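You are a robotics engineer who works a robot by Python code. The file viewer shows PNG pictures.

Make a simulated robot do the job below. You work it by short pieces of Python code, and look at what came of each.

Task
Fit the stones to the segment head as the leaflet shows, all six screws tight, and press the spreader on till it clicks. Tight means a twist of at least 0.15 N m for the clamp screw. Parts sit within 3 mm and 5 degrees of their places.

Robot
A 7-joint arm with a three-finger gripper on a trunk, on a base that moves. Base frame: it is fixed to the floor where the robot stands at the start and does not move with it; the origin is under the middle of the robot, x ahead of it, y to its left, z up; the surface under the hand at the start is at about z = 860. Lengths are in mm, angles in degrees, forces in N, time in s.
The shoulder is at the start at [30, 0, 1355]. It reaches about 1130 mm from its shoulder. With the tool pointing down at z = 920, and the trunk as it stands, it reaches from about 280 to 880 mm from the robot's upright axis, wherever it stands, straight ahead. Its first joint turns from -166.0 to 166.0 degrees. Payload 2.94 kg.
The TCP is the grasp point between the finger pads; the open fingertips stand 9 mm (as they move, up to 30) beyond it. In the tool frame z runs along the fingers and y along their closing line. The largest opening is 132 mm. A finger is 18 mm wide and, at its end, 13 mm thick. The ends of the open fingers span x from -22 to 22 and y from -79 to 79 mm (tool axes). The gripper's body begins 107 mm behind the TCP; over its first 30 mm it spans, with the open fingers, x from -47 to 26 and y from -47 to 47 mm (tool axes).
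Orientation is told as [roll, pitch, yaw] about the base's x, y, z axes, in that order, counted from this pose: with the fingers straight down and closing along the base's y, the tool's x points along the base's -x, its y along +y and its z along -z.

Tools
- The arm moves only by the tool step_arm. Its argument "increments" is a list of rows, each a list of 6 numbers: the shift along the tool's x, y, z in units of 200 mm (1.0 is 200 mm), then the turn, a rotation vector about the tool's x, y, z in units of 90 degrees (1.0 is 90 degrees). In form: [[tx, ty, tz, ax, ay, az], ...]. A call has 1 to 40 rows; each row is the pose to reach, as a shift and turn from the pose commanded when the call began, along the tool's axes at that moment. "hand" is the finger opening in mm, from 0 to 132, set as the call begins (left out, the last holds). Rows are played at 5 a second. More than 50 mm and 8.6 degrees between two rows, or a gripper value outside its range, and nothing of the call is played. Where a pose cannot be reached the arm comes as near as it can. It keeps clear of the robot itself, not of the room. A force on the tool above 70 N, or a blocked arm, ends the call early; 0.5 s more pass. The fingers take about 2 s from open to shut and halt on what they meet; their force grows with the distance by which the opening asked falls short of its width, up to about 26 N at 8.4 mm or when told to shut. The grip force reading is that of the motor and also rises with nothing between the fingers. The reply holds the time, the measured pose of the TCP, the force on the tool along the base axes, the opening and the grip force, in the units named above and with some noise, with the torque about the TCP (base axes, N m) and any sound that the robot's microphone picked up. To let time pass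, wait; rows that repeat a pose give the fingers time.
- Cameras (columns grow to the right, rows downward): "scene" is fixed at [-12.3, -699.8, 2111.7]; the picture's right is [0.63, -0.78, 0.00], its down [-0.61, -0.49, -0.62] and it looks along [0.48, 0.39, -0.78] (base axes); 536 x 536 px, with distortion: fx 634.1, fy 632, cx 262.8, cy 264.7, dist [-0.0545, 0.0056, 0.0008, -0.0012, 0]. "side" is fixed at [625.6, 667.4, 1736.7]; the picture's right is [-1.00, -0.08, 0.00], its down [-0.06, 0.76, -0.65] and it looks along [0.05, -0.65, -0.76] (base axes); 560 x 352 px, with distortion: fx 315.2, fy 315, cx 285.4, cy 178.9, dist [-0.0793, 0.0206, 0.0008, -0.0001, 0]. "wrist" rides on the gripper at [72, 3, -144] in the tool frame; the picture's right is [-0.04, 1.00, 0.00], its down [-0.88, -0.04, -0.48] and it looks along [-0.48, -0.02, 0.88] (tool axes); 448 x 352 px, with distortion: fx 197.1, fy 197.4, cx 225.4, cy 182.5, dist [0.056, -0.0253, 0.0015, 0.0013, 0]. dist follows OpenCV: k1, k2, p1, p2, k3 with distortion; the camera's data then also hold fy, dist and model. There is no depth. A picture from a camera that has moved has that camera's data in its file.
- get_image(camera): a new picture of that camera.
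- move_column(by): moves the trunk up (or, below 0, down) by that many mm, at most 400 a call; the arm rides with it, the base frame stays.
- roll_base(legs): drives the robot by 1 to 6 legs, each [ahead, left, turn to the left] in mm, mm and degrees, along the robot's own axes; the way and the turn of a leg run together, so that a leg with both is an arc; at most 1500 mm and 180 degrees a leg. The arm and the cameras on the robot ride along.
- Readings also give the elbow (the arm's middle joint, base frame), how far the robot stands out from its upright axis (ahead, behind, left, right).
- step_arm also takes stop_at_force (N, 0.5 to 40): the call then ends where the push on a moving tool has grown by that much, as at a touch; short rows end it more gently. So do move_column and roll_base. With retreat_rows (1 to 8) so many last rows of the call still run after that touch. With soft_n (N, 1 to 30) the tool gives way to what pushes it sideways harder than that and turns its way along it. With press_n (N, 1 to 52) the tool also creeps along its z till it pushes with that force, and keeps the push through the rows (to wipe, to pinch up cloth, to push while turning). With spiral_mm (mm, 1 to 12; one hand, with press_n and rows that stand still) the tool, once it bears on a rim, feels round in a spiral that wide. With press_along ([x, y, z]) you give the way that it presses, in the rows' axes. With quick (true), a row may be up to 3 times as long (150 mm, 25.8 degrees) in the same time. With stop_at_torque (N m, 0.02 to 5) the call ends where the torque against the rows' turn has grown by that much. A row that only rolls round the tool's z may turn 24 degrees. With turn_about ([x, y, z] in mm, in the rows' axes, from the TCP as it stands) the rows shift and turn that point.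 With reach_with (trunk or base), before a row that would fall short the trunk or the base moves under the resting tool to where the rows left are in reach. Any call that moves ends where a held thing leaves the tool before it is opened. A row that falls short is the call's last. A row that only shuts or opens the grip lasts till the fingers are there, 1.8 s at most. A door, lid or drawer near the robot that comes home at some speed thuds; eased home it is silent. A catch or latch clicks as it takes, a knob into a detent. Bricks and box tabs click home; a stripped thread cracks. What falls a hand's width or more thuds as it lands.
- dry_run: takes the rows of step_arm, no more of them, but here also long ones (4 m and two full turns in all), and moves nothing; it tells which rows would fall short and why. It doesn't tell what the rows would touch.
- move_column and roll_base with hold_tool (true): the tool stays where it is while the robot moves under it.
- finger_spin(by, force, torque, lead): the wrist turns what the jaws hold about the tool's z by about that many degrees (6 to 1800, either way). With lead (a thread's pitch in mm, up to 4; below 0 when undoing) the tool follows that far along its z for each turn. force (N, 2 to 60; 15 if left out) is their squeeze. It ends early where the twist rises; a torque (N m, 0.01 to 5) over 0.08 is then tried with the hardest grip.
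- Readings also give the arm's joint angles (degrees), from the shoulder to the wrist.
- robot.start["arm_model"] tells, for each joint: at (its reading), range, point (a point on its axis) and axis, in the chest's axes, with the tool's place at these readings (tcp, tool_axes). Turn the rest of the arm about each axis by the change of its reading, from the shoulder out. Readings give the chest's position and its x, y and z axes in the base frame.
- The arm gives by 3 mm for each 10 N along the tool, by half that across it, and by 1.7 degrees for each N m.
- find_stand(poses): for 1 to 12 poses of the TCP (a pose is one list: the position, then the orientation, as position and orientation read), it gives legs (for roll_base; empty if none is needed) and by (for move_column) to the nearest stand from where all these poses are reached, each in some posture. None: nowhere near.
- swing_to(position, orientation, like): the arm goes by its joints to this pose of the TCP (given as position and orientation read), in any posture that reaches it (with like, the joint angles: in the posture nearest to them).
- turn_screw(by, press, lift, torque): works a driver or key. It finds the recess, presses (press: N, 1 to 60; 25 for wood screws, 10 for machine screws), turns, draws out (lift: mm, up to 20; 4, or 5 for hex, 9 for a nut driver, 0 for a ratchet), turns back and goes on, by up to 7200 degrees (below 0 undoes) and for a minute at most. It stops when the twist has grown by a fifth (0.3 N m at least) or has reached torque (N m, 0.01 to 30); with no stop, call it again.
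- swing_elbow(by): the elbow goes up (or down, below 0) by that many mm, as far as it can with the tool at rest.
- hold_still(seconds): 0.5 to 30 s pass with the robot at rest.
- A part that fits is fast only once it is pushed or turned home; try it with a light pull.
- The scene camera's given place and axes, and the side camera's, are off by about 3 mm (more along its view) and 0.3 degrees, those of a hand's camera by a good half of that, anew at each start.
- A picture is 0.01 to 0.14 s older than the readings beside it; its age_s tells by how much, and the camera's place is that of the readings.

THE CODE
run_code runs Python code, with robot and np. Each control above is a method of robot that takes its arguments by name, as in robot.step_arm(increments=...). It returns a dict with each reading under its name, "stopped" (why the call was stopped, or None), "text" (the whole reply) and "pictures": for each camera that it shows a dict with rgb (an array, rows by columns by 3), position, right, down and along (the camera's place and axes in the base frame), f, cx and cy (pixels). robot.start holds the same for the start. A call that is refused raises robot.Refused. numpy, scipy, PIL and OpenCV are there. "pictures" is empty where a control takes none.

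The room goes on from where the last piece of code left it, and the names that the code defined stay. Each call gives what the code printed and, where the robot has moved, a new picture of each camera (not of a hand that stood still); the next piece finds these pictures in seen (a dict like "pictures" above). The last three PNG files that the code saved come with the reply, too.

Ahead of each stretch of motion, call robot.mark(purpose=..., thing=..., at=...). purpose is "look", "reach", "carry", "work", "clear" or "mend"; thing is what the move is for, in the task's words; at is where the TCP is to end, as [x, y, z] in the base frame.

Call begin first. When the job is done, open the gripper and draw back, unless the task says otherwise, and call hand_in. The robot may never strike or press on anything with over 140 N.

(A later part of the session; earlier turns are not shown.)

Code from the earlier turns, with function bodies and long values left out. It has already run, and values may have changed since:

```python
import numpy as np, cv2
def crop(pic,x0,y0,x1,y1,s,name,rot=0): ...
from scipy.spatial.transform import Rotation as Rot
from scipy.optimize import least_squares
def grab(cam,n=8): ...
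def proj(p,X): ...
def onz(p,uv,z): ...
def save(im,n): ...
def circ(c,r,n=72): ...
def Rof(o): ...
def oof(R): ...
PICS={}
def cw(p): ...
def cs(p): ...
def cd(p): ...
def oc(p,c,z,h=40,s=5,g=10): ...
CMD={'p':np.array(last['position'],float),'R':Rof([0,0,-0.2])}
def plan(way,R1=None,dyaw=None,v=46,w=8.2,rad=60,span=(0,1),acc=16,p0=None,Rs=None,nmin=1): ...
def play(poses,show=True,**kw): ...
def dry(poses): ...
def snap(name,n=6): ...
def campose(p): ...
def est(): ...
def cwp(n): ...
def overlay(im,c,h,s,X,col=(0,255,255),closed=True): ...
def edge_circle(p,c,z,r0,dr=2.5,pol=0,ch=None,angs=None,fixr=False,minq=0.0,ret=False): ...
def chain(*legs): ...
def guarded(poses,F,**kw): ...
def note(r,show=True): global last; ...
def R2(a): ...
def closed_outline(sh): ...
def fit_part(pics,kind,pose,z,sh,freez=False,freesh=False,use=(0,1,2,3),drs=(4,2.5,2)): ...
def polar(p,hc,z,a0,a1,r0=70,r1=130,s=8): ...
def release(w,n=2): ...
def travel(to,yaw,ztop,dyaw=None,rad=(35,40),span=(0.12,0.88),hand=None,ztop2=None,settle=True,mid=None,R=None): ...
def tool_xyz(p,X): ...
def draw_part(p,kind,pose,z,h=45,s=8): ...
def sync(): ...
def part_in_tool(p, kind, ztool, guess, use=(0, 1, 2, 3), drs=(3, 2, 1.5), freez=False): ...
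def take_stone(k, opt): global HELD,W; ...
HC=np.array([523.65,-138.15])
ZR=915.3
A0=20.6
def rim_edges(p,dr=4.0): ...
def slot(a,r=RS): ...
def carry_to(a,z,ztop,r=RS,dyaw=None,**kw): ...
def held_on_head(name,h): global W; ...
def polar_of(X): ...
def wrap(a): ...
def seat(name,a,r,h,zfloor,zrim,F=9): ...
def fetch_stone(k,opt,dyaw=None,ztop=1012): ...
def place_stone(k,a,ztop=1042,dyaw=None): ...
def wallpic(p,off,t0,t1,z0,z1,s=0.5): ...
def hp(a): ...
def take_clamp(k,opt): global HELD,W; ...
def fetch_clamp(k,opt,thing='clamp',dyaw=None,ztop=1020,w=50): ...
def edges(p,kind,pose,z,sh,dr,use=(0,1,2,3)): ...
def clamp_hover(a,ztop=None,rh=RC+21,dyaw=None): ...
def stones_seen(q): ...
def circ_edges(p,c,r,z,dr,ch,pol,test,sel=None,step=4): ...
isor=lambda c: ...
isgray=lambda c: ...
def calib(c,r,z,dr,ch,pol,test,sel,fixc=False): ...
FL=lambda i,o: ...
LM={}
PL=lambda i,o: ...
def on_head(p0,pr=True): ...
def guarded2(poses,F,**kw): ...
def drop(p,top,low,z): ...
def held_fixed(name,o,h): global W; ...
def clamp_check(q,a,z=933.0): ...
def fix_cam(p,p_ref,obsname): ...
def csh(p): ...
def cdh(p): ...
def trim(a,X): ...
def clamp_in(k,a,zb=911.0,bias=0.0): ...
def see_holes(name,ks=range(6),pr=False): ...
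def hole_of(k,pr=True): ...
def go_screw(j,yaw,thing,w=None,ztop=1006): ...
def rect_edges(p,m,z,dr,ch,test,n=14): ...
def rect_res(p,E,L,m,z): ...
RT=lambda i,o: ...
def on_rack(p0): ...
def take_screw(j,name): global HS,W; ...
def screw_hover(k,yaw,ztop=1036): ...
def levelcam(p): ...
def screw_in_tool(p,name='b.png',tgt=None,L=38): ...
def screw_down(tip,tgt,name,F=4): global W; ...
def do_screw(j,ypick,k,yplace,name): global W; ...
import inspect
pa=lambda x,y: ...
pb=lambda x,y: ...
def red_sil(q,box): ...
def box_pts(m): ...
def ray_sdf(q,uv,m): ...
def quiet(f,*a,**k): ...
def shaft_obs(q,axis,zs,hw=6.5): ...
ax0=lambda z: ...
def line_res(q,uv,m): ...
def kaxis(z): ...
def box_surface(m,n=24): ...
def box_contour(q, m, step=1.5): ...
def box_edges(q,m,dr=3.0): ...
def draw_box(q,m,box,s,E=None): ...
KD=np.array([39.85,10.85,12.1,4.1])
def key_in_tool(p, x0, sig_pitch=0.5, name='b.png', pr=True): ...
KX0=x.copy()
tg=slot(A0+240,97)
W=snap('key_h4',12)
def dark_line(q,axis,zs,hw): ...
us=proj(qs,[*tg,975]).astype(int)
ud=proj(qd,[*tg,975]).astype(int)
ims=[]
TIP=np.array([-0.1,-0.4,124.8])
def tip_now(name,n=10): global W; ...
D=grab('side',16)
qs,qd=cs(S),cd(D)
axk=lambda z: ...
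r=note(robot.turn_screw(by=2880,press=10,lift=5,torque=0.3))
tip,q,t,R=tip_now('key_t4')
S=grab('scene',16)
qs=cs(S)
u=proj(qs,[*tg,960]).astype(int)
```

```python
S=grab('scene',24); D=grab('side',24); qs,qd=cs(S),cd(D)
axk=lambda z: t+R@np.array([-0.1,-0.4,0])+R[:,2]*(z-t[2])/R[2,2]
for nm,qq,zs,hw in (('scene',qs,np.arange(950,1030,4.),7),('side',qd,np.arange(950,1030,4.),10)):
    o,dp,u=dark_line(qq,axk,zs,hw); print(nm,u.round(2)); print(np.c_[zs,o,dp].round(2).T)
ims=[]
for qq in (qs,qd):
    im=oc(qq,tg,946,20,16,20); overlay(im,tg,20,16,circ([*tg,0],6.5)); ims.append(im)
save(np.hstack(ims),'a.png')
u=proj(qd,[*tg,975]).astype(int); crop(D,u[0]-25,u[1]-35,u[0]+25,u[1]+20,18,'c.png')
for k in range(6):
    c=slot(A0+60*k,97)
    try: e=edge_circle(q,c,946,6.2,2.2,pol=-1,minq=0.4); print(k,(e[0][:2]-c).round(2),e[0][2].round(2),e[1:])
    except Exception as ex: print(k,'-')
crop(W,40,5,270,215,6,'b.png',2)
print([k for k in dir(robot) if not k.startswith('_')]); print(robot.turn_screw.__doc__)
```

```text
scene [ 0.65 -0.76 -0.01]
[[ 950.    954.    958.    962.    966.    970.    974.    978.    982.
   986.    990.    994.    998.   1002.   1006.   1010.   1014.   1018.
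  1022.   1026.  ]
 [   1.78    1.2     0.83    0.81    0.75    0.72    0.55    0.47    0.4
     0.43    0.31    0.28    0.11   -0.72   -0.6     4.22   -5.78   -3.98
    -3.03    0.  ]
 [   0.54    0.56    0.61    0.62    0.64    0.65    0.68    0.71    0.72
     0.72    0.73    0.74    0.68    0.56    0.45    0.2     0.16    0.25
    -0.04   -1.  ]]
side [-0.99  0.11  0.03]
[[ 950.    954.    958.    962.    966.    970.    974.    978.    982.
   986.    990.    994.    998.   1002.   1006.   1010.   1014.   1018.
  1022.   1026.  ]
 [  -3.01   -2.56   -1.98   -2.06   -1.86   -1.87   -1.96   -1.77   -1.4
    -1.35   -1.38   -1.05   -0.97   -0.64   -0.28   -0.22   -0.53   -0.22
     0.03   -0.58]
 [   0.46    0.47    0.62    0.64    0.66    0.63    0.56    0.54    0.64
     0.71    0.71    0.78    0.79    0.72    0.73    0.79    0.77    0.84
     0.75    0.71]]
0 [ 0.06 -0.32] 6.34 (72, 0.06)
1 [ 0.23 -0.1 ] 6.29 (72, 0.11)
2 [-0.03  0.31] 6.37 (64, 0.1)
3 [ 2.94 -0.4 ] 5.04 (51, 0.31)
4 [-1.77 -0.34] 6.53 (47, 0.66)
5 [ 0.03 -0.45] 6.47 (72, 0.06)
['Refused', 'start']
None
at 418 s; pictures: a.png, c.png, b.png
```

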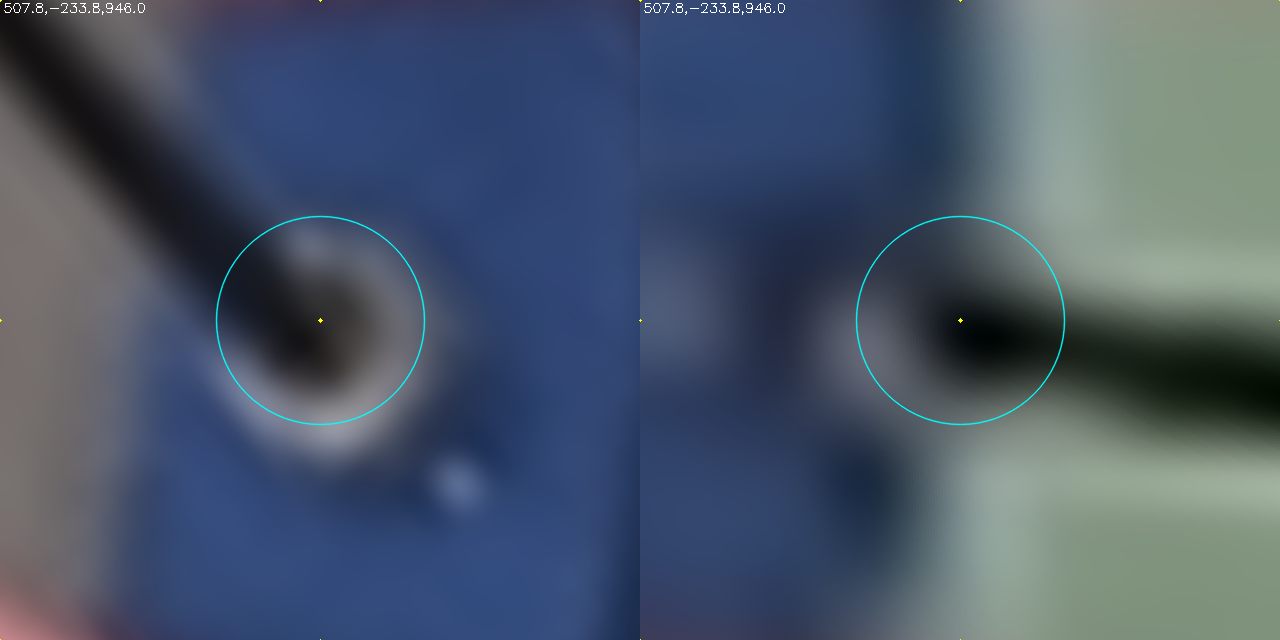

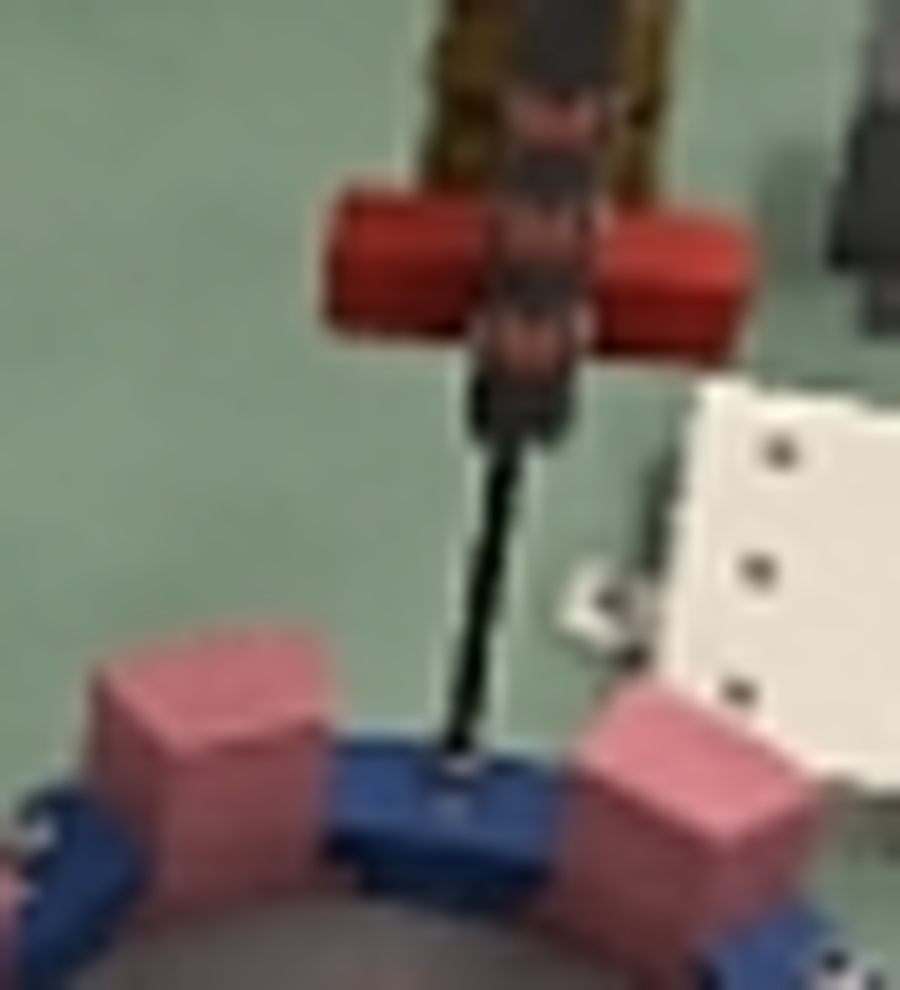

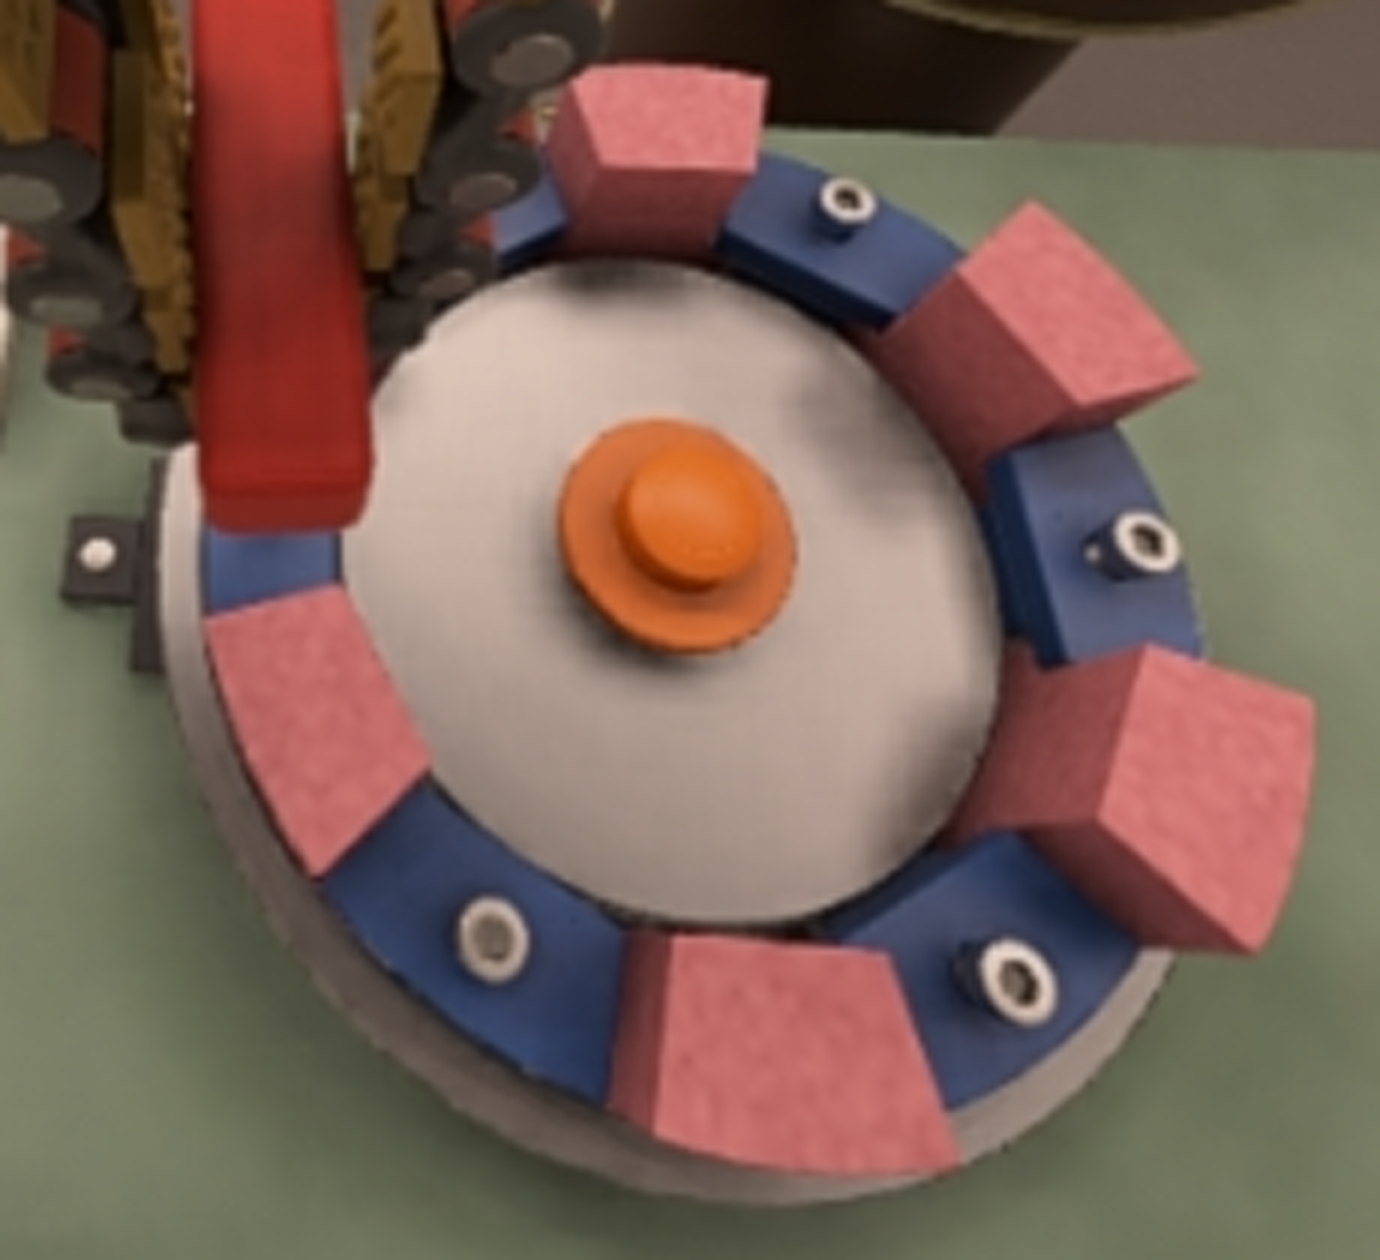

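```python
def key_fit(p,x0,w,pr=True):
    ql=levelcam(p); x=np.array(x0,float)
    for dr in (3.5,2.5):
        E=box_edges(ql,np.r_[x,KD],dr)
        s=least_squares(lambda y:np.r_[ray_sdf(ql,E,np.r_[y,KD]),(y-x0)*w],x,loss='cauchy',f_scale=0.15); x=s.x
    if pr: print(x.round(2),len(E),np.median(abs(s.fun[:-6])).round(3),round(s.cost,3))
    return x
for n in ('key_grip','key_h4','key_l4','key_t4'):
    print(n); key_fit(PICS[n],np.array([0.15,-0.55,-4.6,0,-0.25,0]),np.array([0,0,0,0,0.02,3])); key_fit(PICS[n],np.array([0.15,-0.55,-4.6,0,-0.25,0]),np.array([0,0,30,0,0.0,3]))
print(edge_circle(qs,tg,946,6.2,3,pol=-1,minq=0.4,angs=np.r_[np.arange(120,330,5)]))
ims=[]
for n in ('key_l4','key_t4'):
    im=PICS[n]['rgb']; ims.append(np.vstack([cv2.resize(im[118:146,200:246],None,fx=14,fy=14,interpolation=cv2.INTER_CUBIC),cv2.resize(im[200:226,200:246],None,fx=14,fy=14,interpolation=cv2.INTER_CUBIC)]))
save(np.hstack(ims),'a.png')
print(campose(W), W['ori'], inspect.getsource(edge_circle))
```

```text
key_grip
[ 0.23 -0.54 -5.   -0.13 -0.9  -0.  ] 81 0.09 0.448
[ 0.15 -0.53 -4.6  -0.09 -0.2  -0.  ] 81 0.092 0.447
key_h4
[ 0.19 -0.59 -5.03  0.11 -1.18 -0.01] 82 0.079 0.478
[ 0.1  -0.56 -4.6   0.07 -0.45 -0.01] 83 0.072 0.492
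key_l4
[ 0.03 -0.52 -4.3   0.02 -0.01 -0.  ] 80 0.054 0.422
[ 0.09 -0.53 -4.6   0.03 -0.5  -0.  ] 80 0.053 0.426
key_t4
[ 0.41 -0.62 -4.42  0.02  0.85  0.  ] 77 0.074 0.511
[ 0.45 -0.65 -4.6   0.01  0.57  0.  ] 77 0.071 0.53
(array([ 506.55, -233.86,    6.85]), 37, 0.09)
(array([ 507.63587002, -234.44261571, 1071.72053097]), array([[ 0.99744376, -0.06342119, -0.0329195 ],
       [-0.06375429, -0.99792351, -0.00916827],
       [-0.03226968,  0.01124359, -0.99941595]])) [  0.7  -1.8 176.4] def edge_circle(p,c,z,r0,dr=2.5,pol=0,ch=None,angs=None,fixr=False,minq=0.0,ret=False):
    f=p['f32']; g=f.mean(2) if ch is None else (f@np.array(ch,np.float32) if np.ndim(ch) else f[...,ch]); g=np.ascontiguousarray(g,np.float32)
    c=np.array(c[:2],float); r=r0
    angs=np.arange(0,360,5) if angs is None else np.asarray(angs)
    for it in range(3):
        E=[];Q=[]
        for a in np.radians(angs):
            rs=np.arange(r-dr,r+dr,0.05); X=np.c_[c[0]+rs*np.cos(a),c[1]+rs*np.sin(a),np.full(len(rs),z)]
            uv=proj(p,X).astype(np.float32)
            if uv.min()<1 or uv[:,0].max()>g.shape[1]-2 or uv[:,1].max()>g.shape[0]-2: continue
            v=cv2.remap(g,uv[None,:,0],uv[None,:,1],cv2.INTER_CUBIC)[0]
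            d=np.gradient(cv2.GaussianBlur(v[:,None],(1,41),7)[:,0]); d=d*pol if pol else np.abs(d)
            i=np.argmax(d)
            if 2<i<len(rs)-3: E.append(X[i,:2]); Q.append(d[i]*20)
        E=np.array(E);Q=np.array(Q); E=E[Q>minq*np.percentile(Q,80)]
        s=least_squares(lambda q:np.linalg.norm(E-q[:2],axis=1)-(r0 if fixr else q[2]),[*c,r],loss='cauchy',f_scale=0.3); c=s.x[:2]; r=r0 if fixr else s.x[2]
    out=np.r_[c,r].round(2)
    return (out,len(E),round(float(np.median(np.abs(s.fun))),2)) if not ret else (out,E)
at 418 s; pictures: a.png
```

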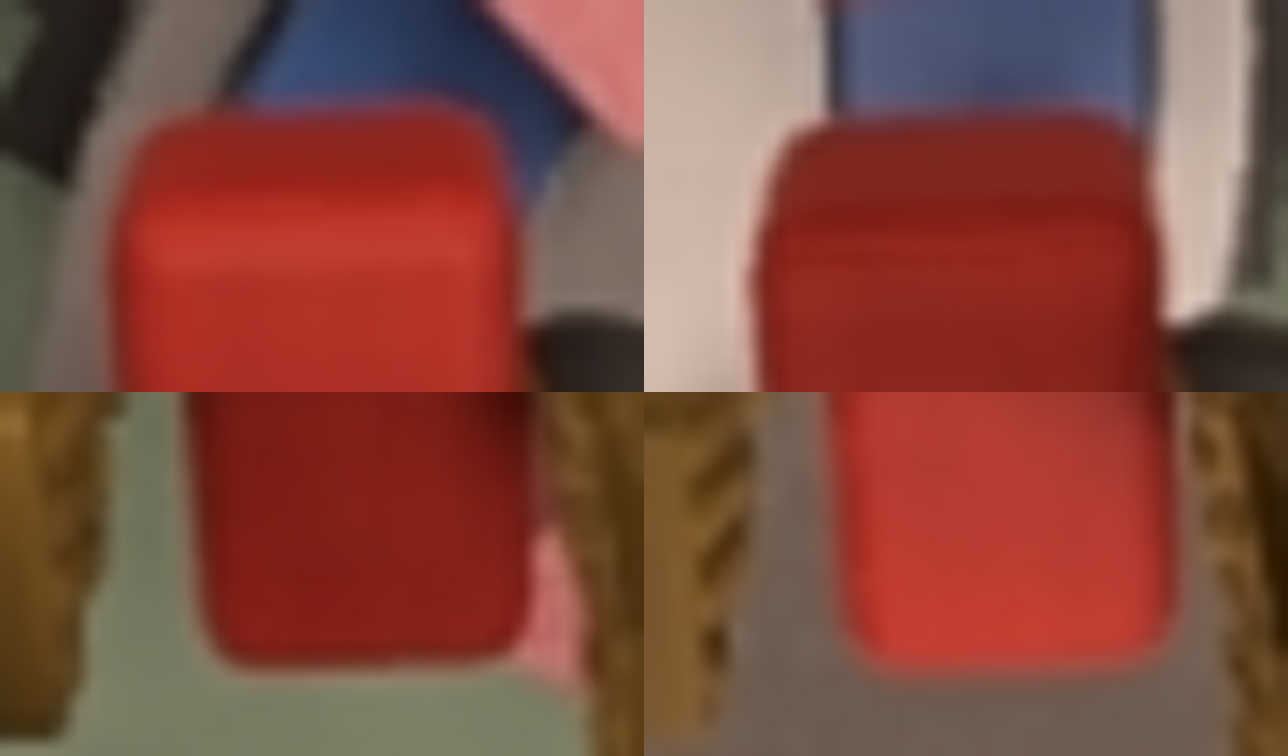

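```python
print(robot.start['arm_model'])
def Rz(a): return Rot.from_euler('z',a,degrees=True).as_matrix()
def resync():
    Rs=[campose(robot.get_image(camera='wrist')['pictures']['wrist']) for i in range(6)]
    CMD['p']=(np.mean([p for p,R in Rs],0)+np.array(last['position']))/2
    CMD['R']=Rot.from_matrix([R for p,R in Rs]+[Rof(last['orientation'])]*3).mean().as_matrix()
def roll_rows(p,R,ang,step=23.5):
    # turn by ang about the tool's z (positive tightens), eased at both ends
    n=int(np.ceil((abs(ang)-step)/step))+2; w=np.ones(n); w[0]=w[-1]=0.5
    if abs(ang)<=step: w=np.ones(2)
    a=np.cumsum(w)/w.sum()*ang
    return [(np.array(p,float),R@Rz(x)) for x in a]
resync(); print(CMD['p'].round(2),oof(CMD['R']).round(2))
q,t,R=quiet(on_head,W); off=CMD['p']-t
TIP=np.array([2.1,-0.5,124.8])
y0=176.4; R1=Rof([0,0,y0]); R2_=R1@Rz(-300); print(oof(R2_))
pT=np.r_[tg,951+124.8]-np.r_[(R2_@TIP)[:2],0]+off
ps=[((CMD['p']+pT)/2+[0,0,1.5],Rot.from_matrix([CMD['R'],R1]).mean().as_matrix()),(pT,R1)]+roll_rows(pT,R1,-300); ps.append(ps[-1])
print(dry(ps))
robot.mark(purpose='work',thing='clamp screw',at=[*map(float,tg),1061])
r=play(ps); print(r['joint angles'])
tip,q,t,R=tip_now('key_a4'); print('tip',tip.round(2),'screw',tg.round(2))
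x=key_fit(W,np.array([0.15,-0.55,-4.6,0,-0.25,0]),np.array([0,0,30,0,0.0,3]))
def shaft_check(t,R,tipv,n=16):
    global S,D,qs,qd
    S=grab('scene',n); D=grab('side',n); qs,qd=cs(S),cd(D); a=t+R@np.array([-0.2,-0.55,4.6]); b=t+R@tipv
    ax=lambda z: a+(b-a)*(z-a[2])/(b[2]-a[2]); out=[]
    for nm,qq,hw in (('scene',qs,7),('side',qd,10)):
        o,dp,u=dark_line(qq,ax,b[2]+np.arange(14,48,2.),hw); print(nm,u.round(2),np.median(o).round(2),np.std(o).round(2),np.median(dp).round(2))
shaft_check(t,R,TIP)
for k in range(6):
    c=slot(A0+60*k,97)
    try: e=edge_circle(q,c,946,6.2,2.2,pol=-1,minq=0.4); print(k,(e[0][:2]-c).round(2),e[0][2].round(2),e[1:])
    except Exception as ex: print(k,'-')
```

```text
{'at': [47.61, 6.36, 33.06, 98.63, 0.08, 41.84, -47.67], 'range': [[-164.0, 164.0], [-84.0, 118.0], [-26.0, 95.0], [2.0, 147.0], [-164.0, 164.0], [-115.0, 115.0], [-172.0, 172.0]], 'point': [[26.5, 2.1, -176.8], [25.9, 2.4, 1.1], [41.9, -15.5, 223.5], [158.9, -143.8, 370.4], [239.5, -232.0, 300.3], [366.6, -371.0, 92.2], [367.0, -371.1, 22.2]], 'axis': [[0.003, -0.0018, -1.0], [0.7385, 0.6742, 0.001], [0.7385, 0.6742, 0.001], [0.7385, 0.6742, 0.001], [0.4529, -0.495, -0.7415], [0.7392, 0.6735, 0.0019], [0.005, -0.0026, -1.0]], 'slides': [False, False, False, False, False, False, False], 'tcp': [368.0, -371.6, -175.8], 'tool_axes': [[-1.0, -0.0001, -0.005], [-0.0001, 1.0, -0.0026], [0.005, -0.0026, -1.0]]}
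[ 508.07 -233.12 1072.26] [  0.66  -1.83 176.36]
[  0.    0.  116.4]
every row is in reach
t 422.0 pos [506.6, -231.6, 1074.8] ori [-0.1, 0.1, 116.3] F [0.2, 0.0, -0.7] mF None T [0.02, 0.02, -0.04] w 21.5 g 26.0 stop   
[49.1, 11.4, 40.4, 98.2, 0.0, 29.7, -165.6]
on_head shift [ 3.44  0.72 -0.37] n [44, 26] res 0.23 tcp [ 509.95 -232.84 1074.65] read [ 506.6 -231.6 1074.8] ori [  0.09   0.   116.31]
tip [ 511.15 -234.6   949.85] screw [ 507.81 -233.85]
[ 0.42 -0.59 -4.6   0.02  0.34  0.  ] 70 0.081 0.324
scene [ 0.69 -0.72  0.02] -1.93 0.19 0.51
side [-0.99  0.13 -0.01] 2.69 0.23 0.49
0 [-1.24  1.56] 6.46 (72, 0.14)
1 [-3.45 -0.29] 7.38 (24, 0.05)
2 [-1.25 -2.82] 6.5 (72, 0.14)
3 [0.18 0.79] 5.95 (43, 0.25)
4 [-13.42  20.18] 27.34 (31, 0.33)
5 [1.48 1.53] 6.42 (72, 0.08)
at 422 s; pictures: scene, wrist, side
```

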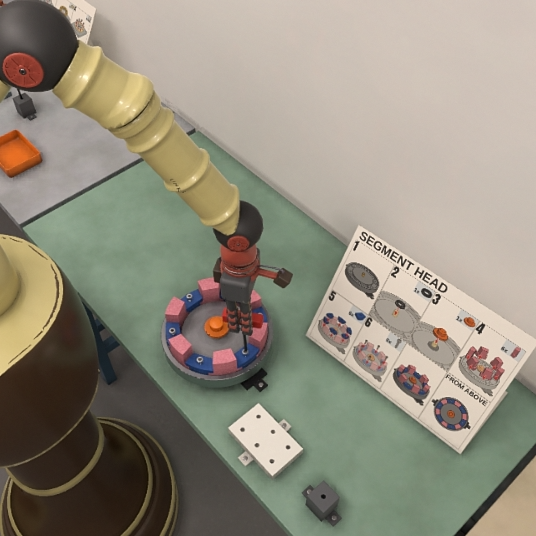

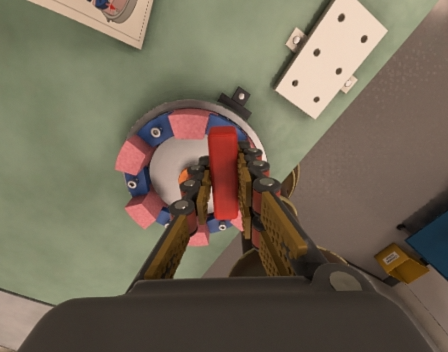

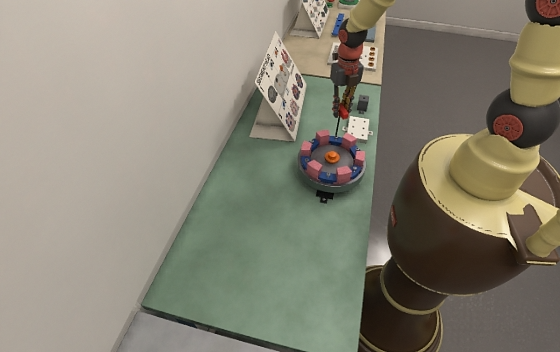

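```python
print(LM, ZR)
r=note(robot.hold_still(seconds=0.5))
ZS={k:946.0 for k in range(6)}
def locate(p0,skip=(),pr=True):
    p=cw(p0); sh=np.zeros(4); t0,R_=campose(p0)
    def cam(x):
        q=dict(p); A=Rz(x[3]); q['position']=t0+A@(p['position']-t0)+x[:3]
        for k in ('right','down','along'): q[k]=A@p[k]
        return q
    for dr in (3.5,2.2):
        q=cam(sh)
        Sx=[(rim_edges(q,dr),np.r_[HC,125,ZR],0.6),
           (circ_edges(q,LM['far'][:2],*LM['far'][2:],dr,[1,-1,0],-1,FL,lambda d:d<-15),LM['far'],0.4),
           (circ_edges(q,LM['plate'][:2],*LM['plate'][2:],dr,[.33,.33,.33],-1,PL,lambda d:d>-80,2),LM['plate'],0.5)]
        Sx=[(E,m,w) for E,m,w in Sx if len(E)]; C=[]
        for k in range(6):
            if k in skip: continue
            c=slot(A0+60*k,97)
            try: e,E=edge_circle(q,c,ZS[k],6.3,dr*0.8,pol=-1,minq=0.4,ret=True)
            except Exception: continue
            rs=np.abs(np.linalg.norm(E-e[:2],axis=1)-e[2])
            col=cv2.remap(q['f32'],*[np.float32(v)[None] for v in proj(q,circ([*e[:2],ZS[k]],5,16)).T],cv2.INTER_LINEAR)[0]
            if len(E)>=55 and np.percentile(rs,80)<0.45 and 5.8<e[2]<7 and np.linalg.norm(e[:2]-c)<5 and (col[:,2]>0.7*col[:,0]).all(): C.append((k,c,proj(q,[*e[:2],ZS[k]])))
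        def res(x):
            q=cam(x); out=[w*(np.linalg.norm(onz(q,E,m[3])[:,:2]-m[:2],axis=1)-m[2]) for E,m,w in Sx]
            out+=[np.tile(onz(q,uv,ZS[k])[:2]-c,8) for k,c,uv in C]
            return np.r_[np.concatenate(out),0.35*x[:3],1.5*x[3]]
        s=least_squares(res,sh,loss='cauchy',f_scale=0.4); sh=s.x
    q=cam(sh); t=t0+sh[:3]; R=Rz(sh[3])@R_
    if pr: print('locate',sh.round(2),[len(a[0]) for a in Sx],{k:(onz(q,uv,ZS[k])[:2]-c).round(2).tolist() for k,c,uv in C},'tcp',t.round(2),'read',p0['tcp'],oof(R).round(2))
    return q,t,R
def tip_now(name,k=None,n=10):
    global W
    W=snap(name,n); q,t,R=locate(W,(k,)); return t+R@TIP,q,t,R
for n in ('key_h4','key_l4','key_t4','key_a4'): locate(PICS[n],(4,))
tip,q,t,R=tip_now('key_b4',4); print('tip',tip.round(2),'screw',tg.round(2))
x=key_fit(W,np.array([0.15,-0.55,-4.6,0,-0.25,0]),np.array([0,0,30,0,0.0,3]))
shaft_check(t,R,TIP)
ims=[]
for qq in (qs,qd):
    im=oc(qq,tg,946,20,16,20); overlay(im,tg,20,16,circ([*tg,0],6.5)); ims.append(im)
save(np.hstack(ims),'a.png')
```

```text
{'far': array([ 523.43993387, -138.1595445 ,   27.01938362,  931.62385352]), 'near': array([ 523.17345276, -137.9786136 ,   26.83361122,  928.04924667]), 'plate': array([ 523.50346817, -138.13460276,   78.77922991,  915.56282678])} 915.3
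t 422.5 pos [506.4, -231.4, 1075.0] ori [-0.1, 0.1, 116.2] F [-0.5, 0.7, -0.5] mF [0.12, 0.52, -0.64] T [0.0, 0.0, -0.02] w 21.5 g 25.3 stop   
locate [-0.05 -0.33  0.97 -0.01] [57, 9, 38] {1: [0.03, -0.2], 2: [-0.23, 0.12], 3: [-0.14, -0.09]} tcp [ 509.27 -233.7  1089.22] read [ 510.2 -234.  1088.5] [ 0.16 -0.02 20.62]
locate [ 1.41  0.1   0.18 -0.06] [56, 18, 38] {1: [-0.03, -0.12], 2: [-0.1, 0.14], 3: [-0.36, -0.11]} tcp [ 507.41 -234.08 1078.81] read [ 506.2 -234.5 1079.2] [ 0.2  -0.01 20.66]
locate [0.82 1.9  1.12 0.18] [81, 67] {0: [0.01, -0.02], 1: [0.01, -0.07], 2: [-0.1, 0.1], 5: [0.29, -0.14]} tcp [ 508.46 -232.54 1072.84] read [ 508.5 -231.8 1072.8] [  0.64  -1.85 176.52]
locate [ 0.93  1.18  0.58 -1.5 ] [41, 26] {0: [-0.1, -0.07], 2: [-0.03, 0.01], 5: [0.07, -0.03]} tcp [ 507.44 -232.38 1075.6 ] read [ 506.6 -231.6 1074.8] [  0.09   0.   114.81]
locate [0.59 1.23 0.28 0.17] [42, 26] {0: [-0.12, -0.13], 2: [-0.04, 0.03], 5: [0.08, -0.01]} tcp [ 506.94 -232.07 1075.58] read [ 506.4 -231.4 1075. ] [  0.08   0.02 116.3 ]
tip [ 508.17 -233.86  950.78] screw [ 507.81 -233.85]
[ 0.4  -0.63 -4.6  -0.07  0.3  -0.  ] 74 0.084 0.331
scene [ 0.69 -0.72  0.02] -0.06 0.09 0.73
side [-0.99  0.14 -0.01] 0.11 0.23 0.77
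at 422 s; pictures: scene, wrist, side, a.png
```

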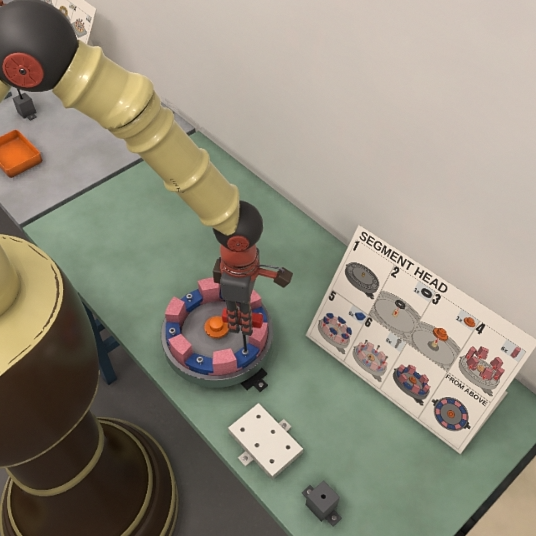

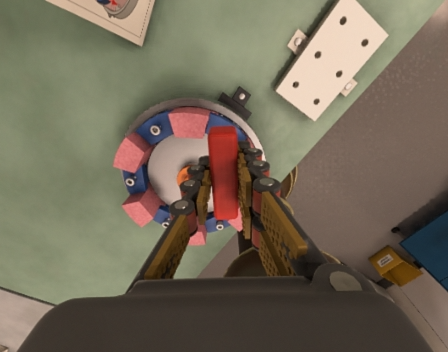

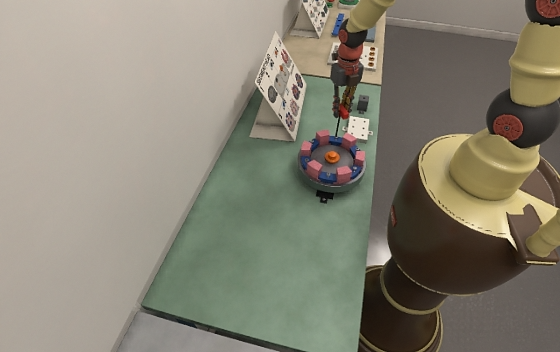

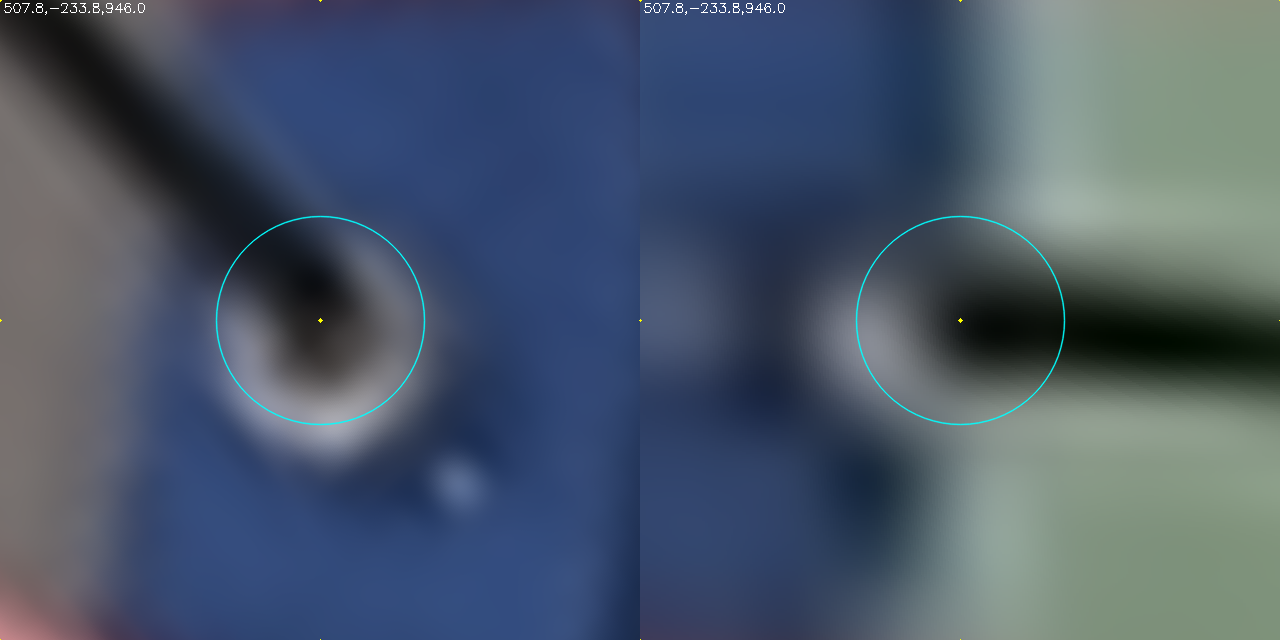

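```python
c=CMD['p'].copy(); z0=c[2]-tip[2]; x,y=c[0]-0.7,c[1]+0.1
r=guarded(chain(([x,y,z0+947],1.9),([x,y,z0+937],1.0)),4); print(r['text'])
tip,q,t,R=tip_now('key_c4',4); print('tip',tip.round(2),'screw',tg.round(2))
x=key_fit(W,np.array([0.15,-0.55,-4.6,0,-0.25,0]),np.array([0,0,30,0,0.0,3]))
shaft_check(t,R,TIP)
ims=[]
for qq in (qs,qd):
    im=oc(qq,tg,946,20,16,20); overlay(im,tg,20,16,circ([*tg,0],6.5)); ims.append(im)
save(np.hstack(ims),'a.png')
```

```text
t 425.1 pos [504.3, -232.0, 1065.9] ori [-0.2, 0.1, 116.7] F [-0.9, 0.1, -1.0] mF None T [0.01, 0.08, 0.0] w 21.5 g 26.1 stop stopped in row 11: the force on the tool changed by as much   
clock: 425.1
position: [504.3, -232.0, 1065.9]
orientation: [-0.2, 0.1, 116.7]
wrist_force: [-0.9, 0.1, -1.0]
torque: [0.01, 0.08, 0.0]
gripper_width: 21.5
grasp_force: 26.1
joint angles: [49.3, 12.0, 40.8, 98.1, 0.5, 28.7, -166.6]
elbow: [346.5, -49.5, 1679.1]
joints allow a turn about the tool's z of: [330.0, 0.0]
trunk travel left (down, up): [-421.0, 119.0]
robot x, y, heading: [153.8, 139.0, -0.1]
stands out: [416.0, 295.0, 270.0, 462.0]
chest position: [158.0, 138.5, 1355.9]
chest axes: [[1.0, -0.0035, -0.003], [0.0035, 1.0, 0.002], [0.003, -0.002, 1.0]]
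stopped in row 11: the force on the tool changed by as much as was asked; the commanded pose now lies on the row's line, as far along as the tool got
locate [0.03 0.54 1.46 0.02] [41, 27] {0: [0.03, 0.2], 1: [0.12, -0.12], 2: [-0.09, -0.08], 5: [-0.12, -0.08]} tcp [ 505.   -231.96 1067.5 ] read [ 504.3 -232.  1065.9] [ -0.2    0.   116.66]
tip [ 506.78 -233.42  942.7 ] screw [ 507.81 -233.85]
[ 0.42 -0.6  -4.6   0.03  0.05 -0.  ] 71 0.09 0.352
scene [ 0.69 -0.72  0.02] 0.3 0.13 0.66
side [-0.99  0.14 -0.01] -0.33 0.19 0.77
at 425 s; pictures: scene, wrist, side, a.png
```

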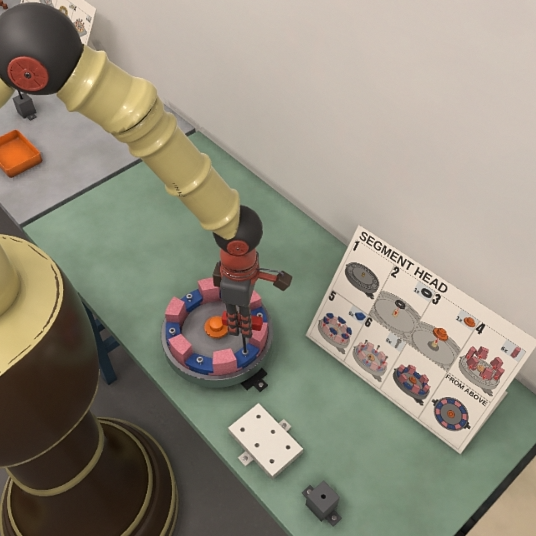

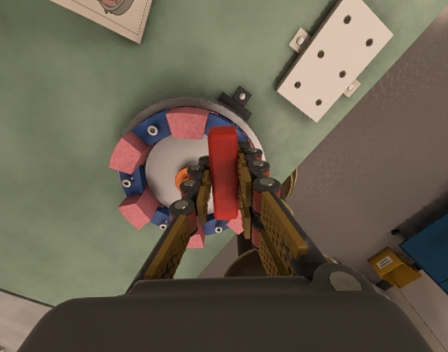

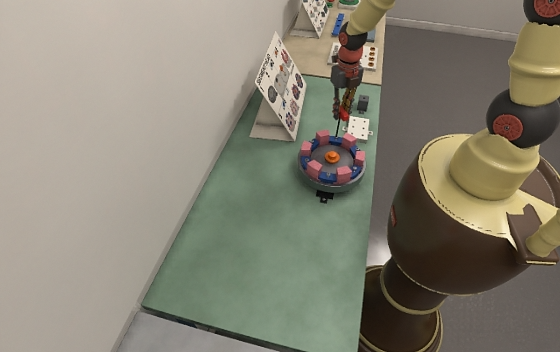

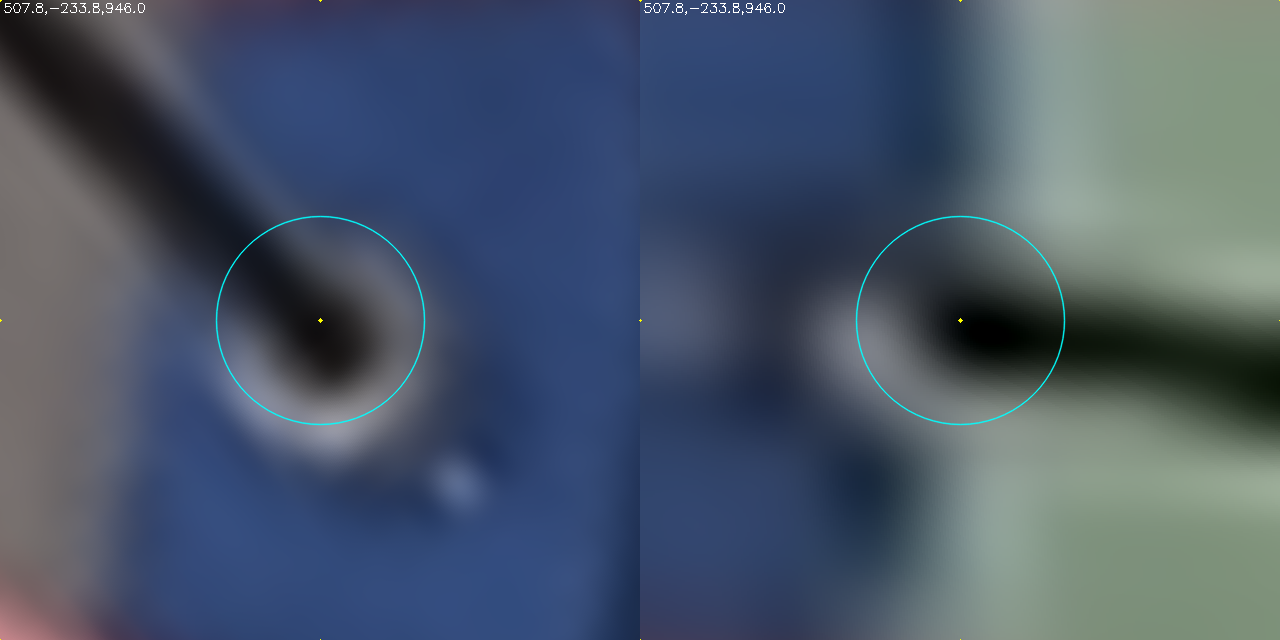

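```python
c=CMD['p'].copy(); p1=c+[2.3,-1.9,0]
ps=[((c+p1)/2,CMD['R']),(p1,CMD['R'])]+roll_rows(p1,CMD['R'],300); ps+= [ps[-1]]*2
r=play(ps,press_n=7,stop_at_torque=0.25); print(r['text'])
tip,q,t,R=tip_now('key_d4',4); print('tip',tip.round(2),'screw',tg.round(2))
x=key_fit(W,np.array([0.15,-0.55,-4.6,0,-0.25,0]),np.array([0,0,30,0,0.0,3]))
shaft_check(t,R,TIP)
ims=[]
for qq in (qs,qd):
    im=oc(qq,tg,946,20,16,20); overlay(im,tg,20,16,circ([*tg,0],6.5)); ims.append(im)
save(np.hstack(ims),'a.png')
```

```text
t 429.7 pos [507.8, -234.2, 1066.4] ori [0.1, 0.1, 176.7] F [-2.3, -0.3, 6.8] mF [-1.85, 0.21, 7.15] T [0.05, 0.2, 0.03] w 21.5 g 26.4 stop   
clock: 429.7
position: [507.8, -234.2, 1066.4]
orientation: [0.1, 0.1, 176.7]
wrist_force: [-2.3, -0.3, 6.8]
mean force: [-1.85, 0.21, 7.15]
torque: [0.05, 0.2, 0.03]
gripper_width: 21.5
grasp_force: 26.4
joint angles: [49.2, 13.2, 39.9, 97.9, 0.2, 28.7, 133.9]
elbow: [348.6, -52.6, 1676.5]
joints allow a turn about the tool's z of: [30.0, -300.0]
trunk travel left (down, up): [-421.0, 119.0]
robot x, y, heading: [153.8, 139.0, -0.1]
stands out: [450.0, 295.0, 271.0, 440.0]
chest position: [157.4, 138.6, 1357.3]
chest axes: [[1.0, -0.0035, -0.0024], [0.0035, 1.0, 0.0016], [0.0023, -0.0017, 1.0]]
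locate [1.64 1.13 0.17 0.19] [78, 57] {0: [0.0, -0.08], 1: [-0.08, -0.01], 2: [-0.02, 0.19], 5: [0.38, -0.07]} tcp [ 508.85 -235.2  1065.48] read [ 507.8 -234.2 1066.4] [  0.07  -0.07 176.71]
tip [ 510.82 -234.96  940.68] screw [ 507.81 -233.85]
[ 0.09 -0.62 -4.6   0.07 -2.82 -0.  ] 81 0.087 0.553
scene [ 0.68 -0.73  0.01] -2.82 0.15 0.23
side [-0.99  0.14 -0.02] 3.22 0.19 0.41
at 430 s; pictures: scene, wrist, side, a.png
```

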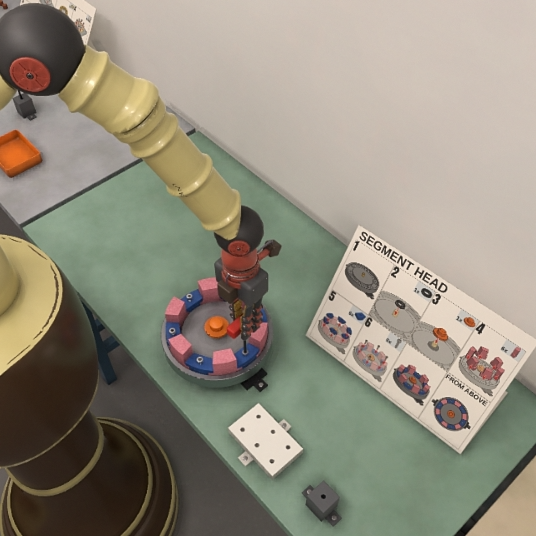

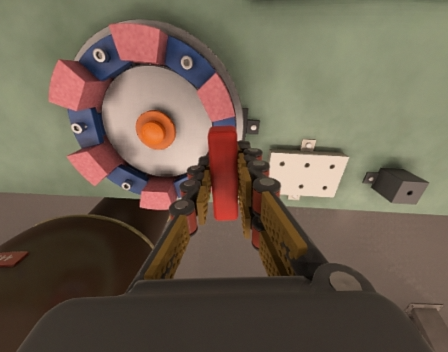

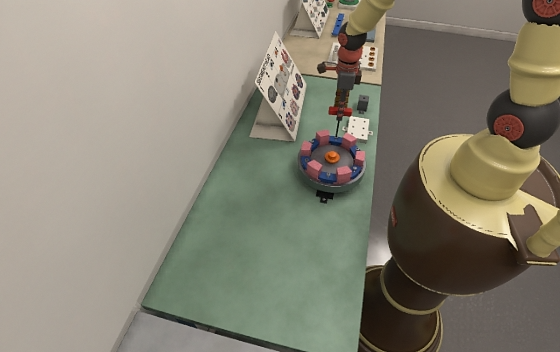

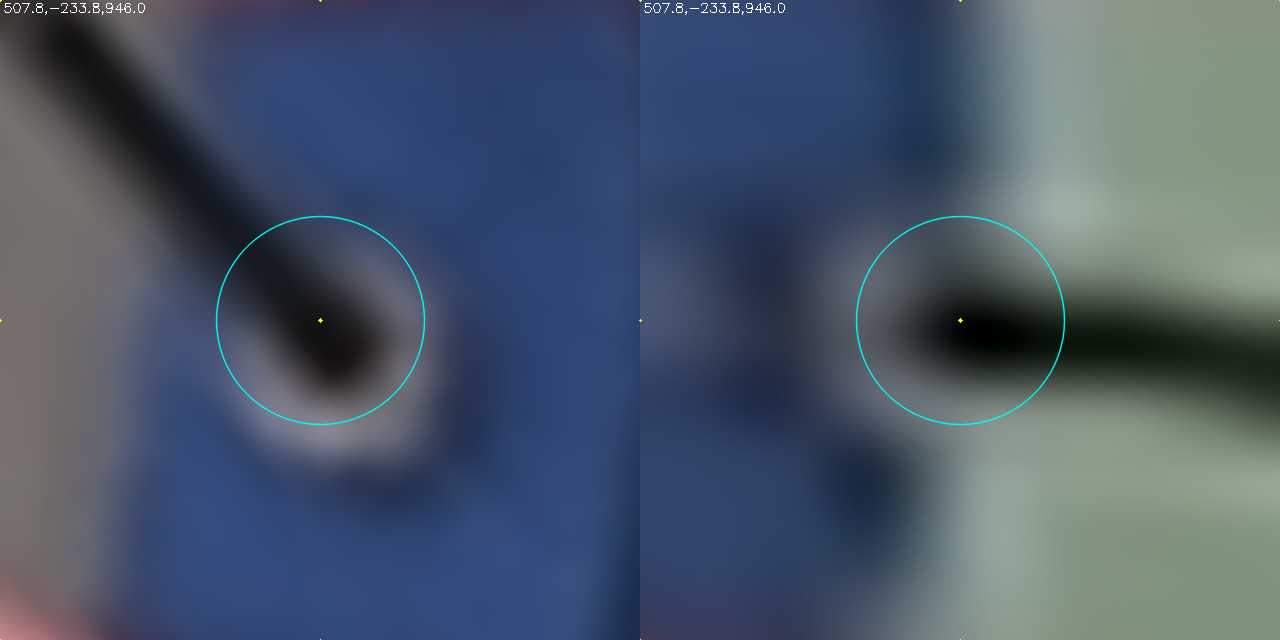

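```python
print(CMD['p'])
CMD['p'][2]=est()[2]-2.0
c=CMD['p'].copy()
r=play([(c+[0,0,4],CMD['R']),(c+[0,0,8],CMD['R']),(c+[0,0,8],CMD['R'])]); print(r['text'])
def shaft_xy(t,R,tipv,n=16,pr=True):
    # tip by the two fixed cameras (the handle's place comes from the wrist camera)
    global S,D,qs,qd
    S=grab('scene',n); D=grab('side',n); qs,qd=cs(S),cd(D); a=t+R@np.array([-0.2,-0.55,4.6]); b=t+R@tipv; b0=b.copy()
    for it in range(2):
        ax=lambda z: a+(b-a)*(z-a[2])/(b[2]-a[2]); A=[];o_=[];dd=[]
        for qq,hw,base in ((qs,7,-0.55),(qd,10,0.6)):
            o,dp,u=dark_line(qq,ax,b[2]+np.arange(16,48,2.),hw); A.append(u[:2]); o_.append((np.median(o)-base)/0.75); dd.append((np.median(dp).round(2),np.std(o).round(2)))
        b=b+np.r_[np.linalg.solve(np.array(A),o_),0]
    if pr: print('tip by fixed cameras',b.round(2),'in tool',(R.T@(b-t)).round(2),[tuple(map(float,d)) for d in dd])
    return b
TIP=np.array([0,-1.2,124.8])
tip,q,t,R=tip_now('key_e4',4); print('tip',tip.round(2),'screw',tg.round(2))
x=key_fit(W,np.array([0.15,-0.55,-4.6,0,-0.25,0]),np.array([0,0,30,0,0.0,3])); x=key_fit(W,np.array([0.15,-0.55,-4.6,0,-0.25,0]),np.array([0,0,0,0,30,3]))
b=shaft_xy(t,R,TIP)
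```

```text
[ 508.01099372 -234.5316152  1065.96854877]
t 430.8 pos [507.9, -233.7, 1070.0] ori [0.0, 0.5, 176.6] F [-0.2, 0.6, -0.7] mF None T [0.01, 0.01, 0.02] w 21.5 g 25.7 stop   
clock: 430.8
position: [507.9, -233.7, 1070.0]
orientation: [0.0, 0.5, 176.6]
wrist_force: [-0.2, 0.6, -0.7]
torque: [0.01, 0.01, 0.02]
gripper_width: 21.5
grasp_force: 25.7
joint angles: [49.3, 12.3, 39.8, 98.5, 0.9, 28.9, 133.2]
elbow: [345.4, -48.9, 1681.7]
joints allow a turn about the tool's z of: [30.0, -300.0]
trunk travel left (down, up): [-421.0, 119.0]
robot x, y, heading: [153.8, 139.0, -0.1]
stands out: [449.0, 295.0, 270.0, 439.0]
chest position: [157.2, 138.3, 1356.4]
chest axes: [[1.0, -0.0034, -0.0031], [0.0034, 1.0, 0.0021], [0.0031, -0.0021, 1.0]]
locate [-0.8   1.85  0.25  0.07] [82, 54] {0: [-0.06, 0.08], 1: [0.03, 0.04], 2: [-0.02, 0.02], 5: [0.04, -0.13]} tcp [ 508.83 -233.16 1071.46] read [ 507.9 -233.7 1070. ] [  0.07   0.42 176.61]
tip [ 509.8  -232.17  946.66] screw [ 507.81 -233.85]
[ 0.11 -0.62 -4.6   0.09 -2.81 -0.  ] 82 0.097 0.589
[-0.16 -0.54 -3.15 -0.09 -0.25 -0.  ] 82 0.101 0.626
tip by fixed cameras [ 509.07 -231.85  946.66] in tool [ -0.75  -1.48 124.79] [(0.6600000262260437, 0.12), (0.7099999785423279, 0.14)]
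at 431 s; pictures: scene, wrist, side
```

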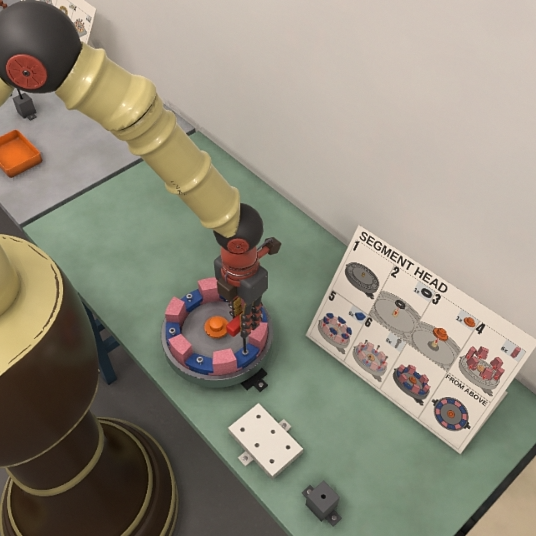

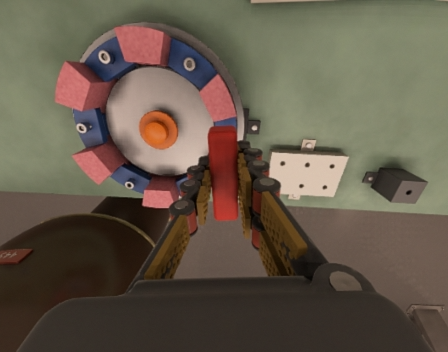

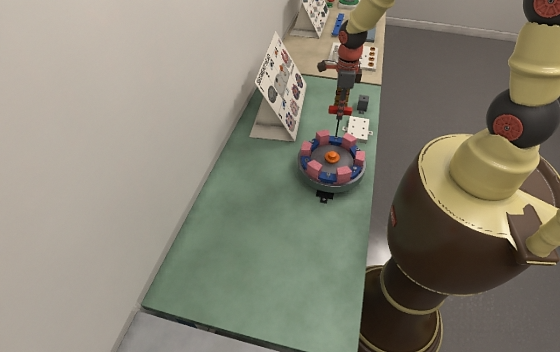

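```python
TIP=np.array([-0.75,-1.45,123.4]); BOFF=np.array([0.6,0.3])
Rn=Rof([0,0,116.6]); c=CMD['p'].copy()
xy=tg-(Rn@TIP)[:2]-BOFF
ps=roll_rows(c+[0,0,0],CMD['R'],-300); ps+=[(np.r_[xy,c[2]-1.0],Rn),(np.r_[xy,c[2]-2.0],Rn),(np.r_[xy,c[2]-2.0],Rn)]
r=play(ps)
tip,q,t,R=tip_now('key_f4',4); print('tip',tip.round(2),'screw',tg.round(2),'cmd',CMD['p'].round(2))
b=shaft_xy(t,R,TIP)
ims=[]
for qq in (qs,qd):
    im=oc(qq,tg,946,20,16,20); overlay(im,tg,20,16,circ([*tg,0],6.5)); ims.append(im)
save(np.hstack(ims),'a.png')
```

```text
t 434.9 pos [505.7, -234.7, 1067.7] ori [-0.6, 0.4, 116.3] F [2.4, -0.7, 0.7] mF None T [-0.08, -0.28, 0.0] w 21.5 g 26.3 stop   
locate [ 1.    1.21  2.09 -0.03] [36, 27] {0: [-0.12, 0.13], 2: [0.07, -0.03], 5: [-0.08, -0.12]} tcp [ 505.4  -234.85 1069.82] read [ 505.7 -234.7 1067.7] [ -0.42   0.34 116.3 ]
tip [ 507.5  -233.79  946.43] screw [ 507.81 -233.85] cmd [ 506.25 -235.47 1069.86]
tip by fixed cameras [ 507.75 -233.82  946.43] in tool [ -0.6   -1.66 123.4 ] [(0.6700000166893005, 0.08), (0.7799999713897705, 0.14)]
at 435 s; pictures: scene, wrist, side, a.png
```

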